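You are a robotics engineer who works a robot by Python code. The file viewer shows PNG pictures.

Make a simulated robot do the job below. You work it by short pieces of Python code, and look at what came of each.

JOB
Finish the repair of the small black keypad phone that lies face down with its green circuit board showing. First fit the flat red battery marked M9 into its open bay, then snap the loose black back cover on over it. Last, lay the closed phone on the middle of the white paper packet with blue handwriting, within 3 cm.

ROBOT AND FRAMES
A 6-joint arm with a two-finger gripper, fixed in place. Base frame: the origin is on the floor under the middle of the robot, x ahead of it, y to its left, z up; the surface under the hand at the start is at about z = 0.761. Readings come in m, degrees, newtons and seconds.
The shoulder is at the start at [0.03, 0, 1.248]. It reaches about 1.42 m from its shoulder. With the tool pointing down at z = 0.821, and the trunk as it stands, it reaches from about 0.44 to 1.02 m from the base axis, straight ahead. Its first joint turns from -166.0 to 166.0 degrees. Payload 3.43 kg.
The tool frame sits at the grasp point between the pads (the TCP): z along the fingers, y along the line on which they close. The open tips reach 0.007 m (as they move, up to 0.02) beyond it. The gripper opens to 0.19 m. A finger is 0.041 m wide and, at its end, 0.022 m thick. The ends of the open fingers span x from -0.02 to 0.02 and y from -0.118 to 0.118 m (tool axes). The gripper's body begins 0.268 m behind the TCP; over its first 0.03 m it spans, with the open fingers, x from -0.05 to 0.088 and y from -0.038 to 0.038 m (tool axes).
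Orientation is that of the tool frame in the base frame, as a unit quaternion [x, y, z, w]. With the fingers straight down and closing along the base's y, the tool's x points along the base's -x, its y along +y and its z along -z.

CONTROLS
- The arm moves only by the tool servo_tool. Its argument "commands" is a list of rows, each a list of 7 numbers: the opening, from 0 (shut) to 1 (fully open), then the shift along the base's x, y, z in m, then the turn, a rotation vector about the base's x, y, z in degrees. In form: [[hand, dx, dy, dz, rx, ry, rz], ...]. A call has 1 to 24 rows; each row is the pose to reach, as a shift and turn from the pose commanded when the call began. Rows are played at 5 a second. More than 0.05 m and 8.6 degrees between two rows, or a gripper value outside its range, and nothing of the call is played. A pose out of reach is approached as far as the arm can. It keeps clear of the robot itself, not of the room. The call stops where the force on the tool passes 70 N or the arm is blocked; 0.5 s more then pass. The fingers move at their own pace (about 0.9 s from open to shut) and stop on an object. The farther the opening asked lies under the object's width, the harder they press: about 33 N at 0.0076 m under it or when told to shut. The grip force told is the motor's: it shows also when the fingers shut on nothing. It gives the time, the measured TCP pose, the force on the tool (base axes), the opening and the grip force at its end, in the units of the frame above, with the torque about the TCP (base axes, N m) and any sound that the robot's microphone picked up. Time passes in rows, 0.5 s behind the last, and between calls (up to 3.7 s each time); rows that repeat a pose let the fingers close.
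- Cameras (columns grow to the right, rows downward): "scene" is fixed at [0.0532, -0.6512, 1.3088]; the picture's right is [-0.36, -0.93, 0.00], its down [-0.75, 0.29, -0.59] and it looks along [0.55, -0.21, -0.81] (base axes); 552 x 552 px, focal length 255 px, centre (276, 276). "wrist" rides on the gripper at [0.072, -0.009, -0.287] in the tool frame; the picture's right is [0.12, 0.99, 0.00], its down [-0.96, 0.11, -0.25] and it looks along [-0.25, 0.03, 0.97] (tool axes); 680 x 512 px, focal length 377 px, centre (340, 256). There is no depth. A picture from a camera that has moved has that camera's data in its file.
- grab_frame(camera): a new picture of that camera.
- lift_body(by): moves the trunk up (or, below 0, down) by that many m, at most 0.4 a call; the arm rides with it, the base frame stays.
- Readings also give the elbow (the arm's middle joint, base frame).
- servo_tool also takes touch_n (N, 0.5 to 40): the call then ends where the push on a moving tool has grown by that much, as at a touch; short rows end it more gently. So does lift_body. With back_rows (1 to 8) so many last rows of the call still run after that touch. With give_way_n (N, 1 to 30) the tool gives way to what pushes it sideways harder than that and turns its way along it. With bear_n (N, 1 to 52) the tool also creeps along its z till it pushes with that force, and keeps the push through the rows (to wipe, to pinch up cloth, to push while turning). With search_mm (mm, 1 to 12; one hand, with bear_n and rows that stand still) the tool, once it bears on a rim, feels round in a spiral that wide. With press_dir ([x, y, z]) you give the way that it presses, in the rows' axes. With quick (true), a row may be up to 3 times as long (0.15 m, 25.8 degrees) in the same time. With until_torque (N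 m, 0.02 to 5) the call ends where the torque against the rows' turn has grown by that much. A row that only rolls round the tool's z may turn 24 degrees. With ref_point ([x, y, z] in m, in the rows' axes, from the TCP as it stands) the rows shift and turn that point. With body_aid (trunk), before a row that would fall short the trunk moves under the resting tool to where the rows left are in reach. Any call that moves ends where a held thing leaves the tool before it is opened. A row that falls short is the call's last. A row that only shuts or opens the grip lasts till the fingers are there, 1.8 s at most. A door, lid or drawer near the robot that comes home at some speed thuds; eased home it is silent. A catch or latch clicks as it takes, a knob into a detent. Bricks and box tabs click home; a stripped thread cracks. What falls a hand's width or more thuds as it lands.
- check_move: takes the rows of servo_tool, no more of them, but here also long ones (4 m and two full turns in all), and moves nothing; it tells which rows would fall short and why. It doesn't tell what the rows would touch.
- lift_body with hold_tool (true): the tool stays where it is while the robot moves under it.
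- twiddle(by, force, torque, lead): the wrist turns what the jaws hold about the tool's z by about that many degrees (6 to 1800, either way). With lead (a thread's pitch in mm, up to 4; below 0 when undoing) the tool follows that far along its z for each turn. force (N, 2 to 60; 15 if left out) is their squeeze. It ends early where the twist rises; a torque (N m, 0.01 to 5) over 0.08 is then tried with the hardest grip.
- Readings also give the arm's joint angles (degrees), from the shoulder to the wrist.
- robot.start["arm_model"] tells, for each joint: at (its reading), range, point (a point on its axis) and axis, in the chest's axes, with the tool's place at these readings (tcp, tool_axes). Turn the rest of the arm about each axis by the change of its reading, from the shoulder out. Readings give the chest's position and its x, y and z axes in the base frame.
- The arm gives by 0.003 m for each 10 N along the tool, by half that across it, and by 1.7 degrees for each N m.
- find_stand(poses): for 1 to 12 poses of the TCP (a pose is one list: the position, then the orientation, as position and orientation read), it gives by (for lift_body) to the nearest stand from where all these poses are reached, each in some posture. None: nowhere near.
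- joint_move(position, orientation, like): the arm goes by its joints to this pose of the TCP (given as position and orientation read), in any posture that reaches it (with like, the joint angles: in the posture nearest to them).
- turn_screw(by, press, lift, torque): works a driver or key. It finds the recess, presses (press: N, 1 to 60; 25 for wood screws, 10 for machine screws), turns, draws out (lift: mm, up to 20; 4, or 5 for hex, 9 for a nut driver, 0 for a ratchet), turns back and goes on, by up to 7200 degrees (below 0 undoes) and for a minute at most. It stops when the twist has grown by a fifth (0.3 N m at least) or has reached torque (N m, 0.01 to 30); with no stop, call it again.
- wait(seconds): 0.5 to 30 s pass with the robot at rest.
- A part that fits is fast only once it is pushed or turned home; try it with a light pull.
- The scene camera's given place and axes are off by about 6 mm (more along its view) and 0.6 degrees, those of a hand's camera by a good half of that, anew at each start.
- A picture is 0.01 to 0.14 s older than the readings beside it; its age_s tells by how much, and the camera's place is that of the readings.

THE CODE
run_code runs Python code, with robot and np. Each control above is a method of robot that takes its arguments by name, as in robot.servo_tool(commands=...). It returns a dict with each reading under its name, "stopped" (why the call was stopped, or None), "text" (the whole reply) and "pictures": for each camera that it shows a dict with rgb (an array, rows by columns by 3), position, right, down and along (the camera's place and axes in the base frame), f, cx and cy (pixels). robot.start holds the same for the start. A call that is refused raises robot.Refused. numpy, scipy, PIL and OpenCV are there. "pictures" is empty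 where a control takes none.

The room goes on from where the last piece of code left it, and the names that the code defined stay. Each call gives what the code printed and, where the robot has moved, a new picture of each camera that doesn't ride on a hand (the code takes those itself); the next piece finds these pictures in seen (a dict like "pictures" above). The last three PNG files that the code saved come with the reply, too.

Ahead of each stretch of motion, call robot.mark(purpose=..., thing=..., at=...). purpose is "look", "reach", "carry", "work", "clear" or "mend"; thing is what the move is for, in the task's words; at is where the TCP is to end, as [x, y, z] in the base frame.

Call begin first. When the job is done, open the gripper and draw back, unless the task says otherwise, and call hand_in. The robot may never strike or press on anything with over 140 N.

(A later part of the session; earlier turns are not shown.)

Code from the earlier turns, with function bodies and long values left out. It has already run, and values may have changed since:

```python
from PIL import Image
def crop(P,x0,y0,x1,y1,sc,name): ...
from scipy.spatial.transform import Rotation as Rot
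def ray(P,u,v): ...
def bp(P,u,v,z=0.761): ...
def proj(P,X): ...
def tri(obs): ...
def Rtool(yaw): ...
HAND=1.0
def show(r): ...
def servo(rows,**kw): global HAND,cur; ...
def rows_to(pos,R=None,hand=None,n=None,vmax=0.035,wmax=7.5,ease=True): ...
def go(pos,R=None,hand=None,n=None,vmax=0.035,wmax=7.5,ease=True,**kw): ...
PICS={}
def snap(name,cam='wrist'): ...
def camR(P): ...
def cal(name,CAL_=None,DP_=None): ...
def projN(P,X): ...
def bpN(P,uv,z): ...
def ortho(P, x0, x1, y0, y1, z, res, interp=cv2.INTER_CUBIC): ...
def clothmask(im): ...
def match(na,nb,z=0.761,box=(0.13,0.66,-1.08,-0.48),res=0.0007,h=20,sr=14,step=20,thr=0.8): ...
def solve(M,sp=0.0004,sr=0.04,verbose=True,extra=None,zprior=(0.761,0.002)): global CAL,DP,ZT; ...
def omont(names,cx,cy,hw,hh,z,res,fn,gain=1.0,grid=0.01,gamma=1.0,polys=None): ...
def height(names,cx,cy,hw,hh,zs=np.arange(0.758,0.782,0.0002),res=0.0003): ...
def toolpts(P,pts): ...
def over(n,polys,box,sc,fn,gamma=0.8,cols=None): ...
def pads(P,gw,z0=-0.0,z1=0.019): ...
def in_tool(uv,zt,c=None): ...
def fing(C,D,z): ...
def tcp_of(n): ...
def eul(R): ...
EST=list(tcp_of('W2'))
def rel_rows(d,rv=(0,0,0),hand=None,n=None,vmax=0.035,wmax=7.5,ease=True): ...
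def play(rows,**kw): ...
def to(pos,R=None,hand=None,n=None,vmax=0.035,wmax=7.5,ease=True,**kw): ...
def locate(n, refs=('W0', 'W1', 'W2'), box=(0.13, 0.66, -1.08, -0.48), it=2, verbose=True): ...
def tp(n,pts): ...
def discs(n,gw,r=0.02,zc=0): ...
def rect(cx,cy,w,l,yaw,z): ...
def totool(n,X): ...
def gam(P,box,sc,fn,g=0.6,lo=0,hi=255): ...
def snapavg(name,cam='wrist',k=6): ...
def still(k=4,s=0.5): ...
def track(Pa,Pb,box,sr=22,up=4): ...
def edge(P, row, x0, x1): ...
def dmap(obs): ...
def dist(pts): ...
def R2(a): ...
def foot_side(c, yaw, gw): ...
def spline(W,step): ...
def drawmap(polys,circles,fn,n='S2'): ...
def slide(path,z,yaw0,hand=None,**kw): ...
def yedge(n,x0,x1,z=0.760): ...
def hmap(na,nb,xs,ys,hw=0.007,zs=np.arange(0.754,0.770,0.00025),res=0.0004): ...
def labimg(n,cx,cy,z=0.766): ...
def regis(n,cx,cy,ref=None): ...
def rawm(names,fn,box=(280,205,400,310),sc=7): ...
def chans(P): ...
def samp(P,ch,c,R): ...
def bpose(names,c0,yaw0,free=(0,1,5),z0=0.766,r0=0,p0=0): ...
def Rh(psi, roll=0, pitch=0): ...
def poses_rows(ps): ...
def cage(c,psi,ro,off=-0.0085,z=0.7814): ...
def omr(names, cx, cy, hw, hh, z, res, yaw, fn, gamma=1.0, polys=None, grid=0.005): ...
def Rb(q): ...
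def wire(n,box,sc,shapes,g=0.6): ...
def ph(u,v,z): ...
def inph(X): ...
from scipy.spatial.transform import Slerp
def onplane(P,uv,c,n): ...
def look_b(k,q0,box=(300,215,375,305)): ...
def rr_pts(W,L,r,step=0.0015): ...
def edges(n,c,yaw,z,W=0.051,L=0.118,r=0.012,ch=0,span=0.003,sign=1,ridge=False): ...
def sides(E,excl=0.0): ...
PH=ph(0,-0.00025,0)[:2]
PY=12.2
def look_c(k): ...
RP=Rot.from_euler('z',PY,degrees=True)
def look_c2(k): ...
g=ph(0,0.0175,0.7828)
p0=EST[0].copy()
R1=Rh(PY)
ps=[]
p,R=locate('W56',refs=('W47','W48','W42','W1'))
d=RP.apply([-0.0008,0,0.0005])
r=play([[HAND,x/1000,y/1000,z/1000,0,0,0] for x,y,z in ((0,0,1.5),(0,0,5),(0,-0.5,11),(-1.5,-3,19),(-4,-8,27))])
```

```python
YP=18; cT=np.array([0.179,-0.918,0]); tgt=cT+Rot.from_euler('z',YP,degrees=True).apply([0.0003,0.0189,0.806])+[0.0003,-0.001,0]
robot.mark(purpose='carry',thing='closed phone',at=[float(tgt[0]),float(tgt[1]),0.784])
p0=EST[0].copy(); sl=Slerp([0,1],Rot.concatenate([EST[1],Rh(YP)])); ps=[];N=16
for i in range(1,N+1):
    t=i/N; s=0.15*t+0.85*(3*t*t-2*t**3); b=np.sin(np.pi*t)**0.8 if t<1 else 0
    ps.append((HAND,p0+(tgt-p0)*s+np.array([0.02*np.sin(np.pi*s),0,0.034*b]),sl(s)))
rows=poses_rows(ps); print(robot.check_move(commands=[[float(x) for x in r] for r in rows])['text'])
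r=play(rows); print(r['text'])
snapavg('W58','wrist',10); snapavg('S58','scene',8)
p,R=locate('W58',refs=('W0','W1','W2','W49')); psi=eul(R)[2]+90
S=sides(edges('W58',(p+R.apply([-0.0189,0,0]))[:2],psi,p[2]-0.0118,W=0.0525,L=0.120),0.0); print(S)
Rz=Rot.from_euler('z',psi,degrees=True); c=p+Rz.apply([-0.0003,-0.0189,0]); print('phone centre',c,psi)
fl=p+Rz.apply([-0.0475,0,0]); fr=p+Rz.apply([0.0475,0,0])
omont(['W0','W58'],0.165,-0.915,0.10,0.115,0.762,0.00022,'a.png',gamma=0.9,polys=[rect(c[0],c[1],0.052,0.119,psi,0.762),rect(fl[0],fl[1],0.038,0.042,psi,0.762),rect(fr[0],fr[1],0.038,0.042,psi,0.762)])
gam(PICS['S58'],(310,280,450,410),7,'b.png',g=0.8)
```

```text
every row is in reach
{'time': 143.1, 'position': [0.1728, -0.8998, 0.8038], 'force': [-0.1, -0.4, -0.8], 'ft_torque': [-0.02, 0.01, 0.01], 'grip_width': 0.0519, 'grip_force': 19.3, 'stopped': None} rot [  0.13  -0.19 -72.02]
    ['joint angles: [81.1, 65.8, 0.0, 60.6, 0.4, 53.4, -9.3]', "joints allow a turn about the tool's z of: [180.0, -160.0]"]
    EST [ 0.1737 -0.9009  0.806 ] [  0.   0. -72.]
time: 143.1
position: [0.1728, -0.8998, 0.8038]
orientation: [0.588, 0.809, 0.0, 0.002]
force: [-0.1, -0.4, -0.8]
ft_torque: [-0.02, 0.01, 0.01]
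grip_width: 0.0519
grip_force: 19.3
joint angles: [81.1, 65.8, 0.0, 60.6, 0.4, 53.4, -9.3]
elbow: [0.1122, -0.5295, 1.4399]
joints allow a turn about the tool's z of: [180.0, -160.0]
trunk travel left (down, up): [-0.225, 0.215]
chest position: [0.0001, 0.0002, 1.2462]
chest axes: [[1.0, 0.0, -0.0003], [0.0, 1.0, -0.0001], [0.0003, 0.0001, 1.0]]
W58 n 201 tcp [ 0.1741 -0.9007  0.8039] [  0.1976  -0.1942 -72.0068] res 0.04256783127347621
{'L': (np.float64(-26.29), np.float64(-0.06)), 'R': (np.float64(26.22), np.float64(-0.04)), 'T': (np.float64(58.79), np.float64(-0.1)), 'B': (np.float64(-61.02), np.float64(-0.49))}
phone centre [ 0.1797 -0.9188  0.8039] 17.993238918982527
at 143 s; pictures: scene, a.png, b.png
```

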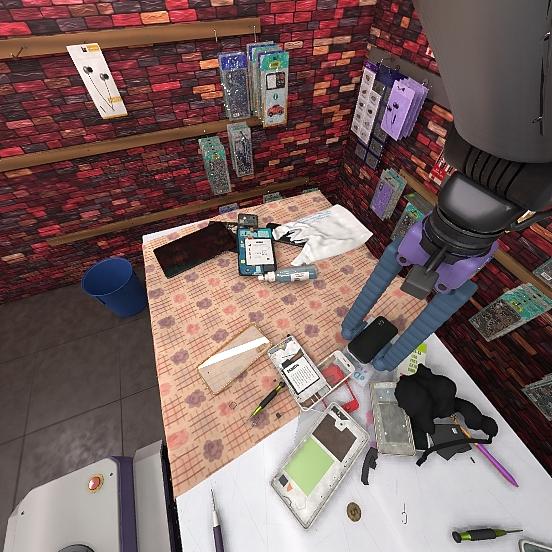

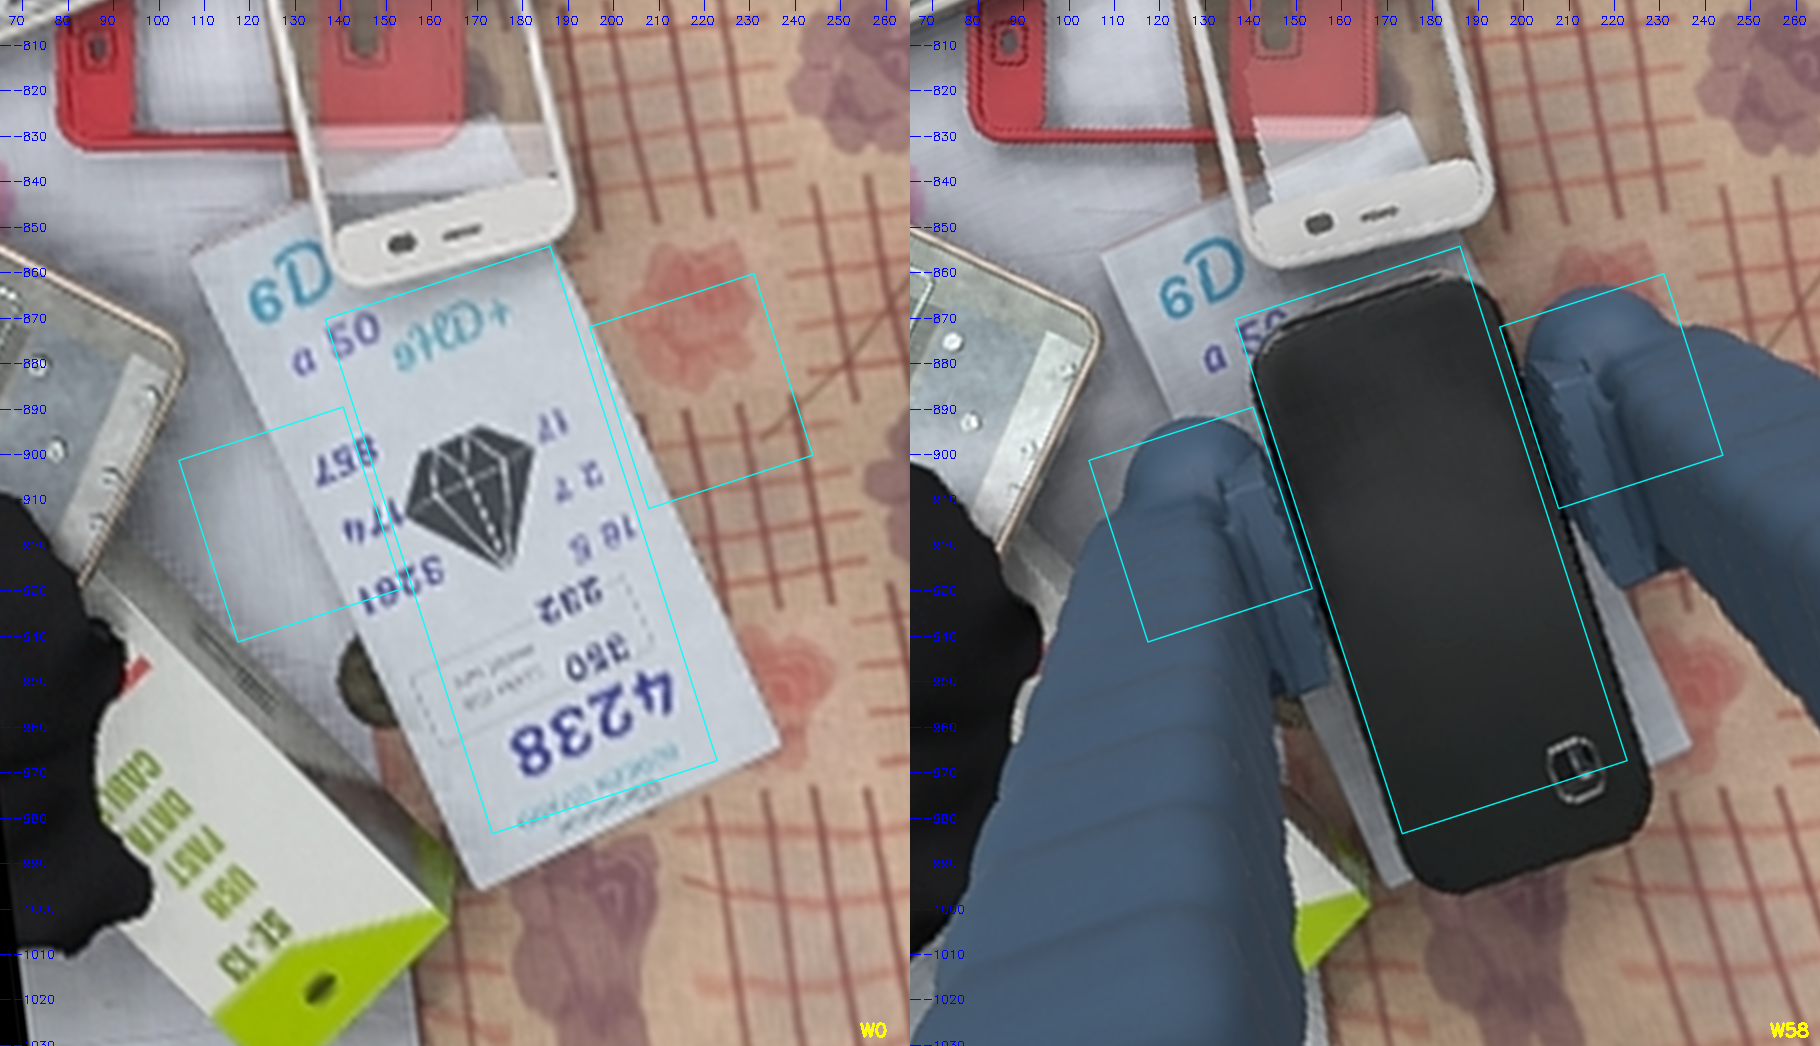

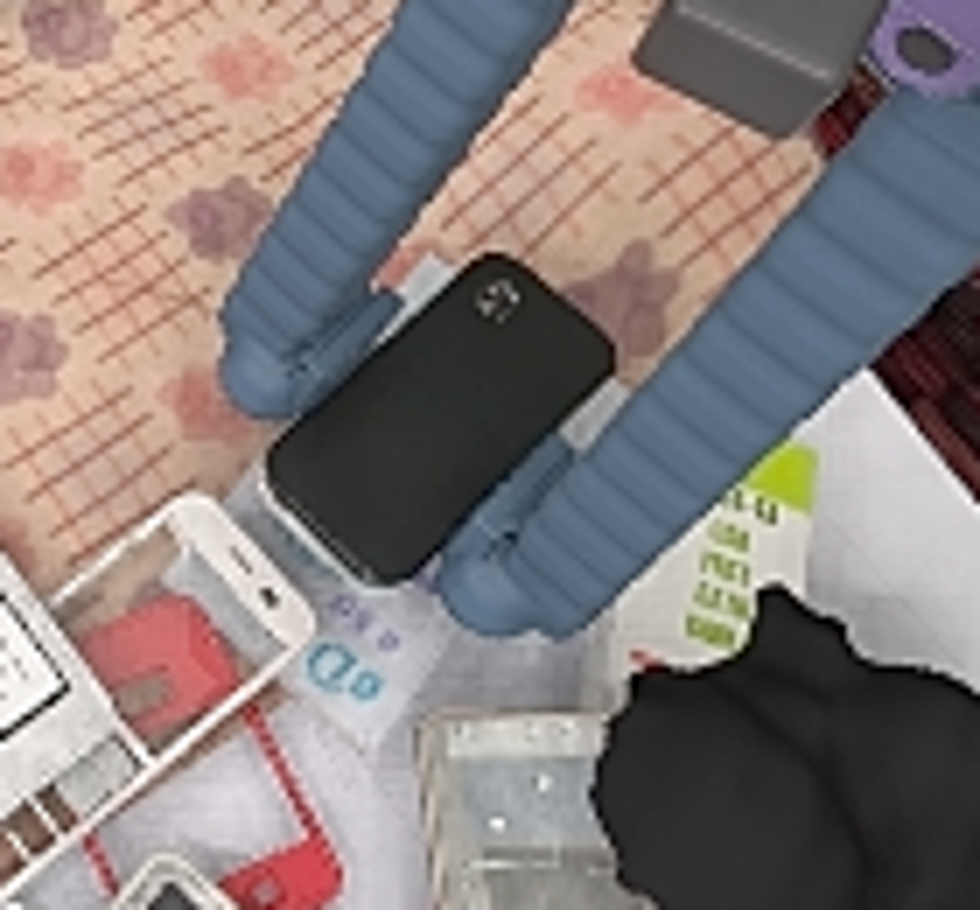

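```python
r=play([[HAND,0,0,-z/1000,0,0,0] for z in (4,9,13,16,18,19,20,21,22,23,24)],touch_n=2.5); print(r['text'])
snapavg('W59','wrist',8); snapavg('S59','scene',8)
p,R=locate('W59',refs=('W0','W1','W2','W58')); psi=eul(R)[2]+90
print(sides(edges('W59',(p+R.apply([-0.0189,0,0]))[:2],psi,p[2]-0.0118,W=0.0525,L=0.120),0.0))
omont(['W58','W59'],0.165,-0.915,0.10,0.115,0.762,0.00022,'a.png',gamma=0.9)
gam(PICS['S59'],(310,280,450,410),7,'b.png',g=0.8)
```

```text
{'time': 145.5, 'position': [0.174, -0.9008, 0.7852], 'force': [0.0, 0.2, -0.8], 'ft_torque': [-0.03, 0.01, -0.02], 'grip_width': 0.0519, 'grip_force': 19.8, 'stopped': "stopped in row 8: the force on the tool changed by as much as was asked; the commanded pose now lies on the row's line, as far along as the tool got"} rot [  0.13  -0.19 -72.02]
    ['joint angles: [81.1, 67.2, 0.0, 60.3, 0.3, 52.3, -9.3]', "joints allow a turn about the tool's z of: [180.0, -160.0]", "stopped in row 8: the force on the tool changed by as much as was asked; the commanded pose now lies on the row's line, as far along as the tool got"]
    EST [ 0.174  -0.9008  0.7852] [  0.1347  -0.1854 -72.0213]
time: 145.5
position: [0.174, -0.9008, 0.7852]
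orientation: [0.588, 0.809, 0.0, 0.002]
force: [0.0, 0.2, -0.8]
ft_torque: [-0.03, 0.01, -0.02]
grip_width: 0.0519
grip_force: 19.8
joint angles: [81.1, 67.2, 0.0, 60.3, 0.3, 52.3, -9.3]
elbow: [0.1154, -0.5365, 1.4285]
joints allow a turn about the tool's z of: [180.0, -160.0]
trunk travel left (down, up): [-0.225, 0.215]
chest position: [-0.0, 0.0, 1.2462]
chest axes: [[1.0, 0.0, -0.0002], [0.0, 1.0, 0.0002], [0.0002, -0.0002, 1.0]]
stopped in row 8: the force on the tool changed by as much as was asked; the commanded pose now lies on the row's line, as far along as the tool got
W59 n 218 tcp [ 0.1746 -0.9012  0.7828] [  0.4952  -0.1241 -72.0073] res 0.0524464732990137
{'L': (np.float64(-26.28), np.float64(0.03)), 'R': (np.float64(26.3), np.float64(-0.05)), 'T': (np.float64(58.8), np.float64(-0.2)), 'B': (np.float64(-61.1), np.float64(-0.25))}
at 145 s; pictures: scene, a.png, b.png
```

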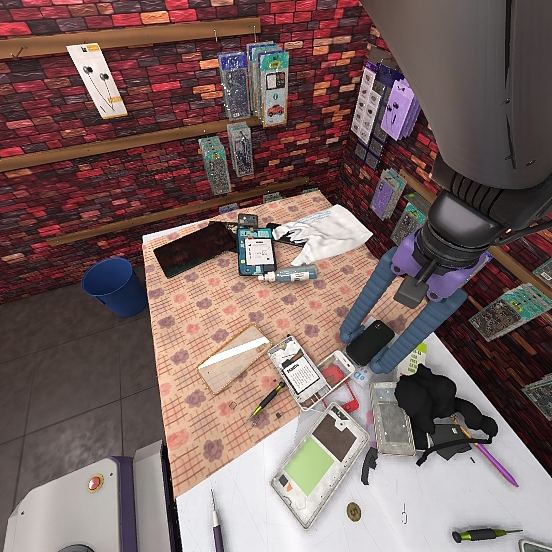

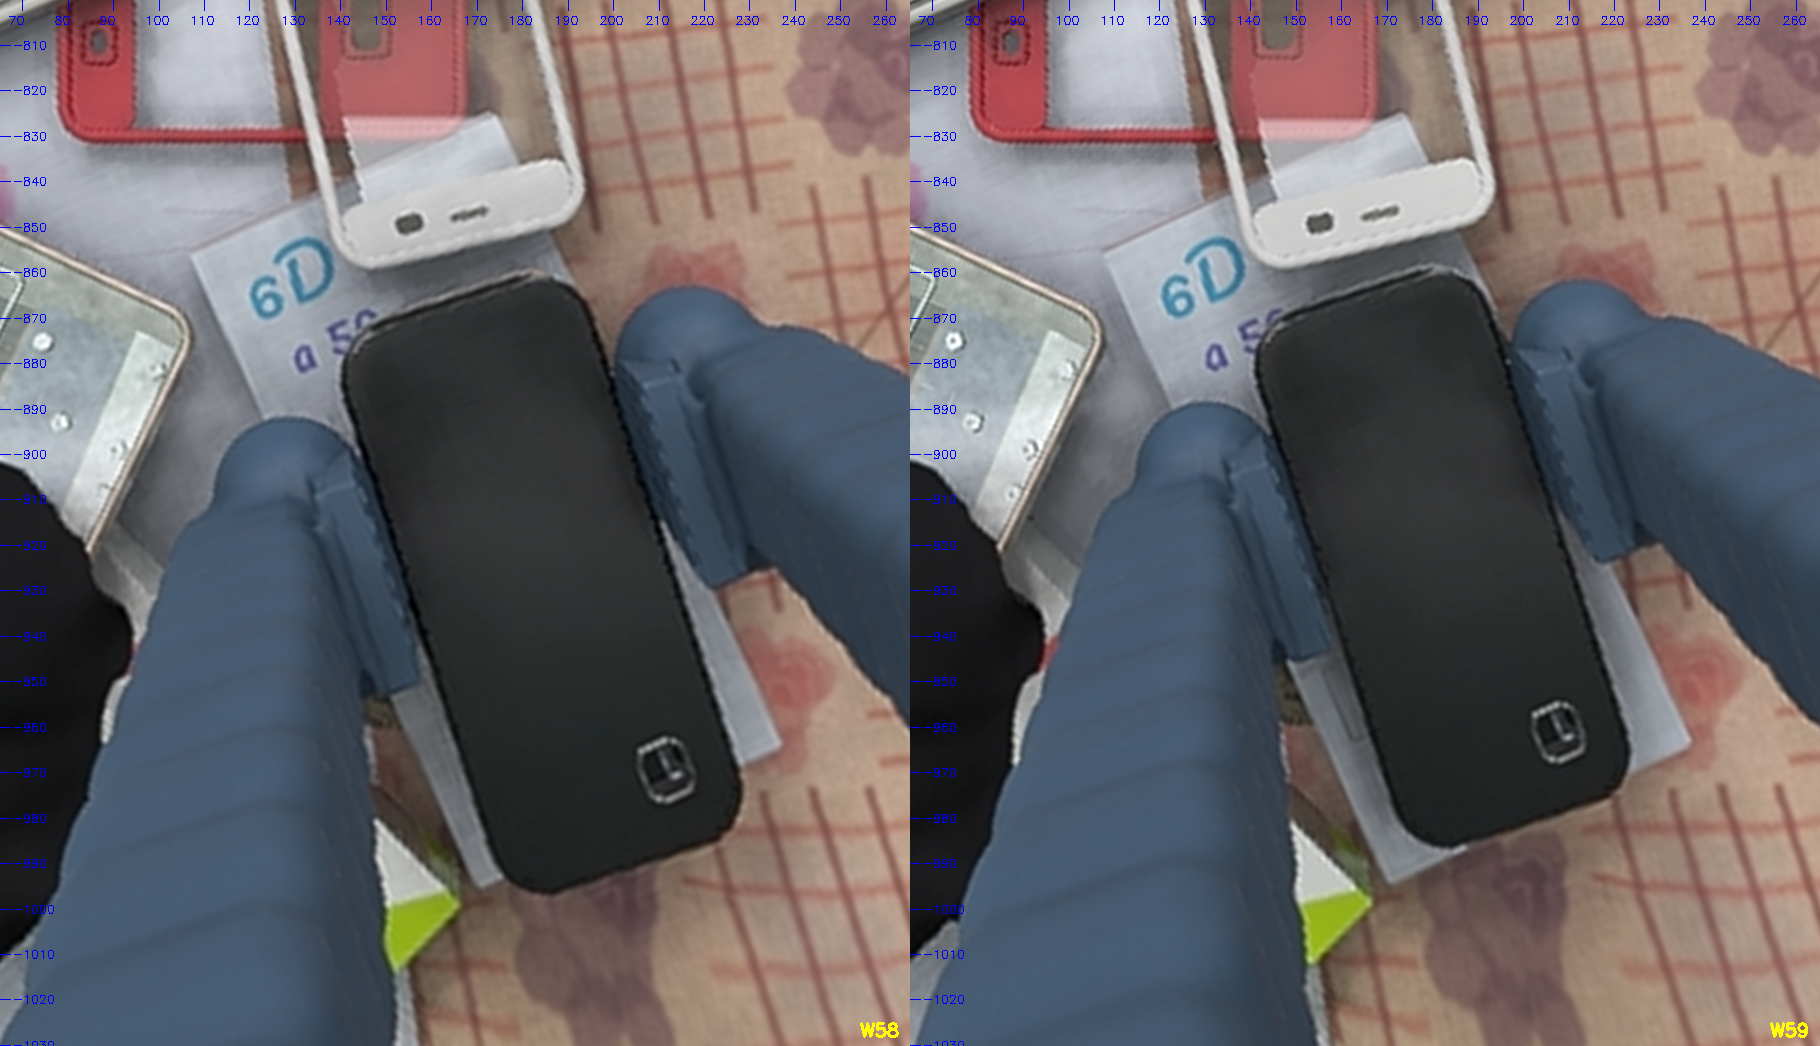

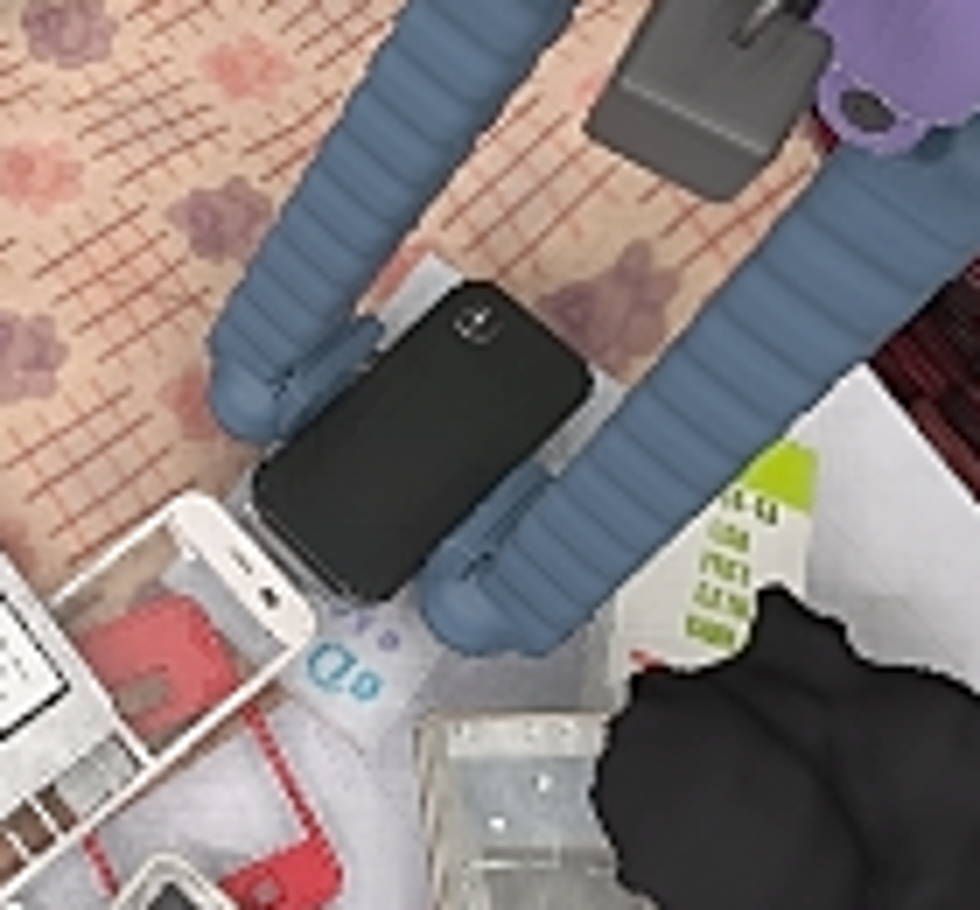

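```python
robot.mark(purpose='clear',thing='closed phone',at=[0.205,-0.850,0.905])
rows=[[HAND,0,0,-0.0009,0,0,0],[0.058/0.19,0,0,-0.0009,0,0,0],[0.058/0.19,0,0,0.006,0,0,0],[0.060/0.19,0,0,0.020,0,0,0],[0.070/0.19,0.002,0.003,0.042,0,0,0],[0.090/0.19,0.008,0.012,0.070,0,0,0],[0.115/0.19,0.017,0.027,0.096,0,0,0],[0.14/0.19,0.026,0.042,0.113,0,0,0],[0.15/0.19,0.031,0.051,0.120,0,0,0]]
r=play(rows); print(r['text'])
snapavg('W60','wrist',10); snapavg('S60','scene',10)
p,R=locate('W60',refs=('W0','W1','W2','W58'))
omont(['W60','S60'],0.165,-0.915,0.10,0.115,0.762,0.00022,'a.png',gamma=0.7)
Image.fromarray(PICS['W60']['rgb']).resize((1360,1024),Image.LANCZOS).save('b.png')
Image.fromarray(np.hstack([wire(n,(130,170,530,552),2,[],g=1.0) for n in ('S0','S60')])).save('c.png')
S=sides(edges('W60',(0.180,-0.919),18,0.7715,W=0.0525,L=0.120),0.0); print(S)
c=np.array([0.180,-0.919,0])+Rot.from_euler('z',18,degrees=True).apply([(S['L'][0]+S['R'][0])/2e3,(S['T'][0]+S['B'][0])/2e3+0.0005,0]); print('phone centre',c,'from packet middle',np.linalg.norm(c[:2]-[0.1721,-0.9104]))
```

```text
{'time': 147.9, 'position': [0.2044, -0.8511, 0.9045], 'force': [1.0, 0.0, 0.3], 'ft_torque': [0.06, -0.02, 0.02], 'grip_width': 0.1493, 'grip_force': 0.0, 'stopped': None} rot [ -0.25  -0.04 -71.93]
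    ['joint angles: [78.4, 55.0, 0.0, 71.1, -0.2, 53.8, -6.3]', "joints allow a turn about the tool's z of: [180.0, -160.0]"]
    EST [ 0.205  -0.8498  0.9052] [  0.1347  -0.1854 -72.0213]
time: 147.9
position: [0.2044, -0.8511, 0.9045]
orientation: [0.587, 0.809, -0.002, -0.001]
force: [1.0, 0.0, 0.3]
ft_torque: [0.06, -0.02, 0.02]
grip_width: 0.1493
grip_force: 0.0
joint angles: [78.4, 55.0, 0.0, 71.1, -0.2, 53.8, -6.3]
elbow: [0.1304, -0.4826, 1.5391]
joints allow a turn about the tool's z of: [180.0, -160.0]
trunk travel left (down, up): [-0.225, 0.215]
chest position: [-0.0, -0.0001, 1.2462]
chest axes: [[1.0, 0.0, -0.0003], [0.0, 1.0, 0.0002], [0.0003, -0.0002, 1.0]]
W60 n 455 tcp [ 0.205  -0.8496  0.905 ] [ -0.2379  -0.1661 -71.9453] res 0.04006970379082124
{'L': (np.float64(-24.32), np.float64(0.13)), 'R': (np.float64(28.29), np.float64(0.02)), 'T': (np.float64(58.22), np.float64(0.57)), 'B': (np.float64(-61.34), np.float64(0.99))}
phone centre [ 0.1822 -0.9194  0.    ] from packet middle 0.01353611581383308
at 148 s; pictures: scene, a.png, b.png, c.png
```

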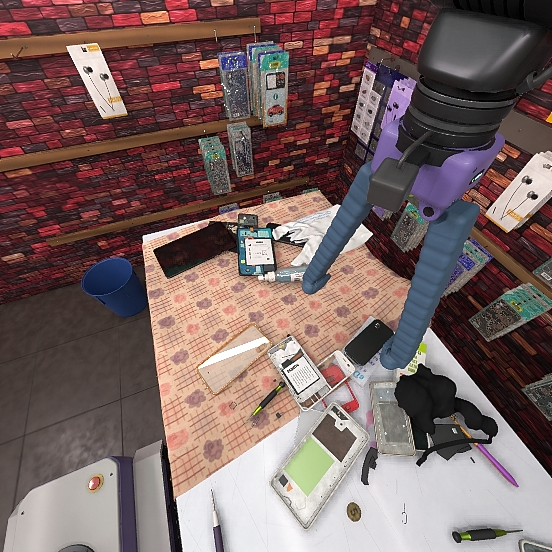

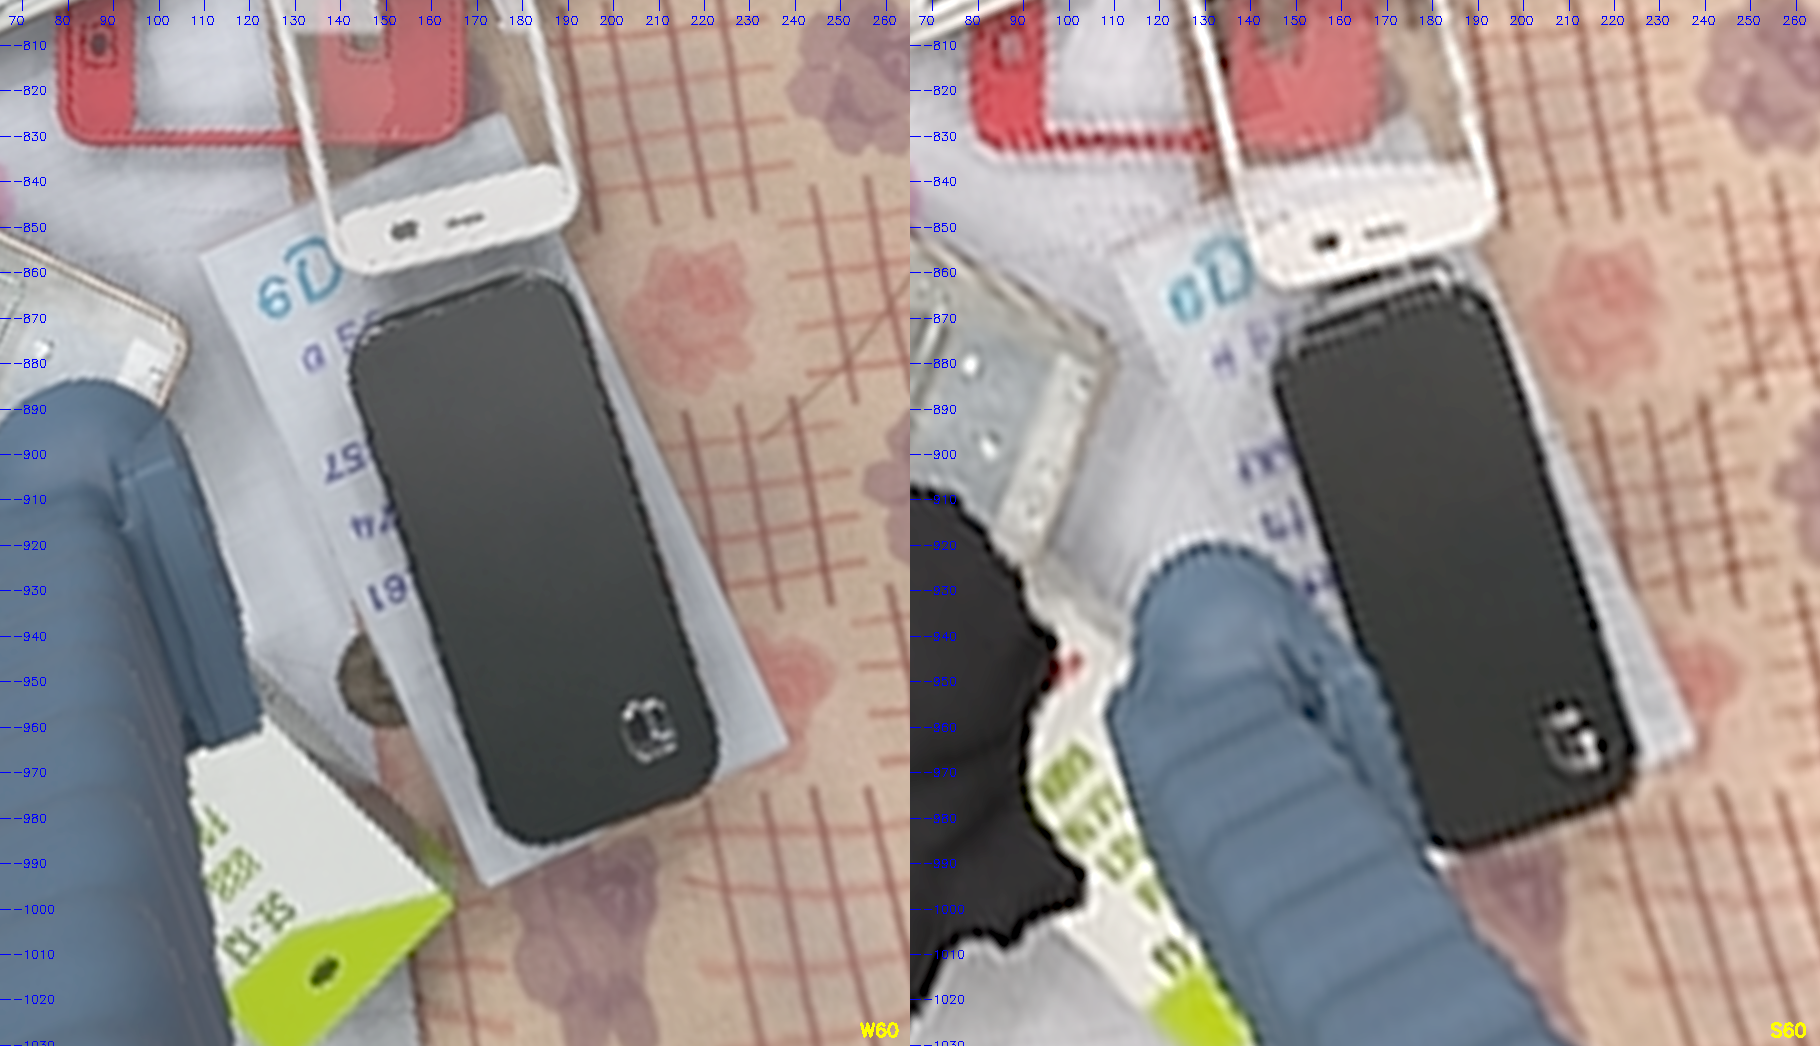

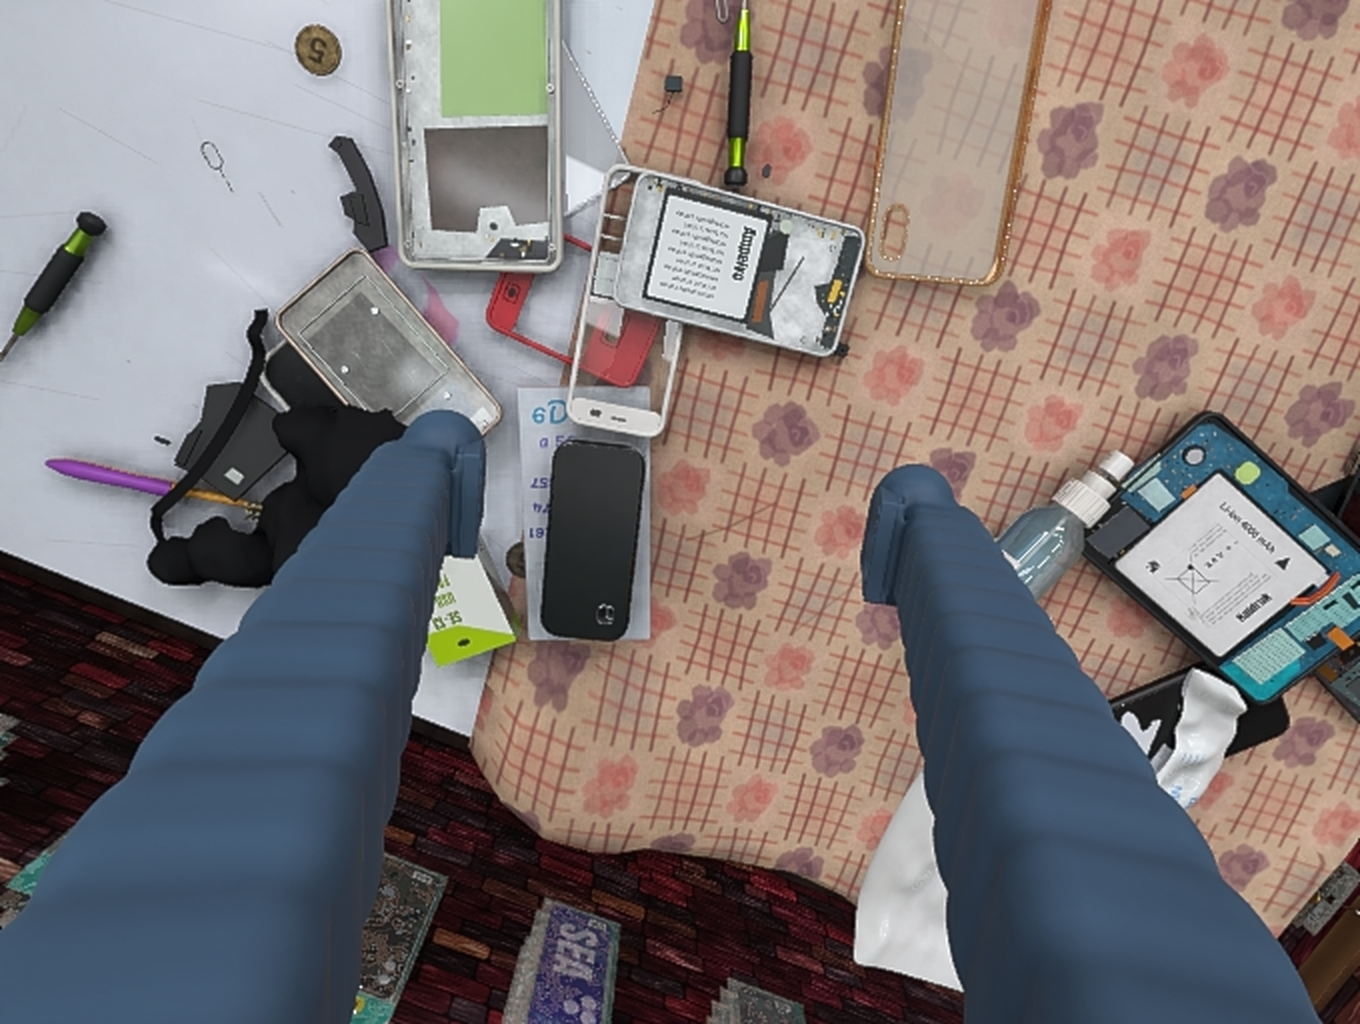

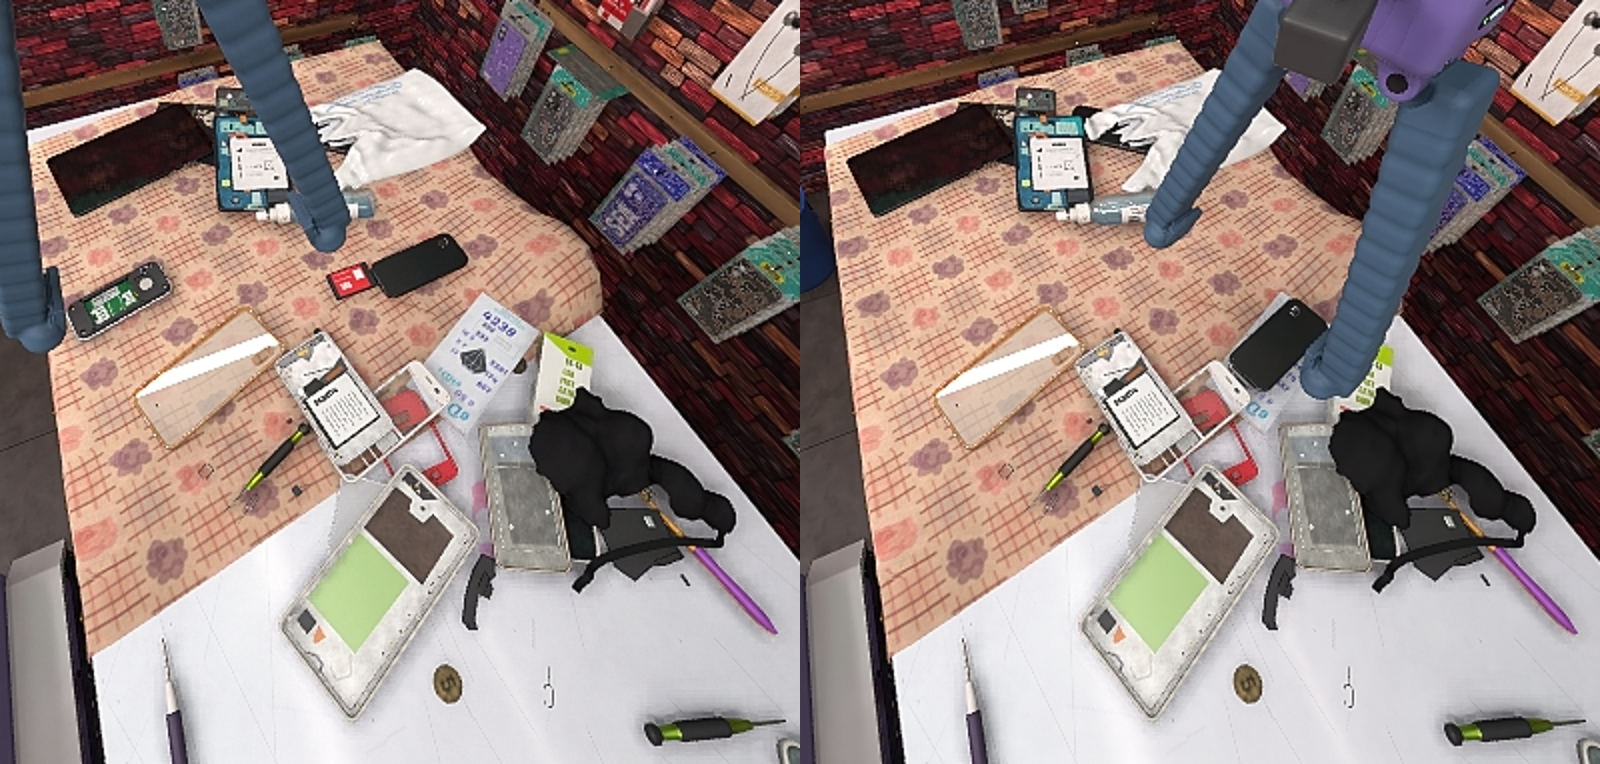

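Request:
hand_in()

```text
Handed in.
```

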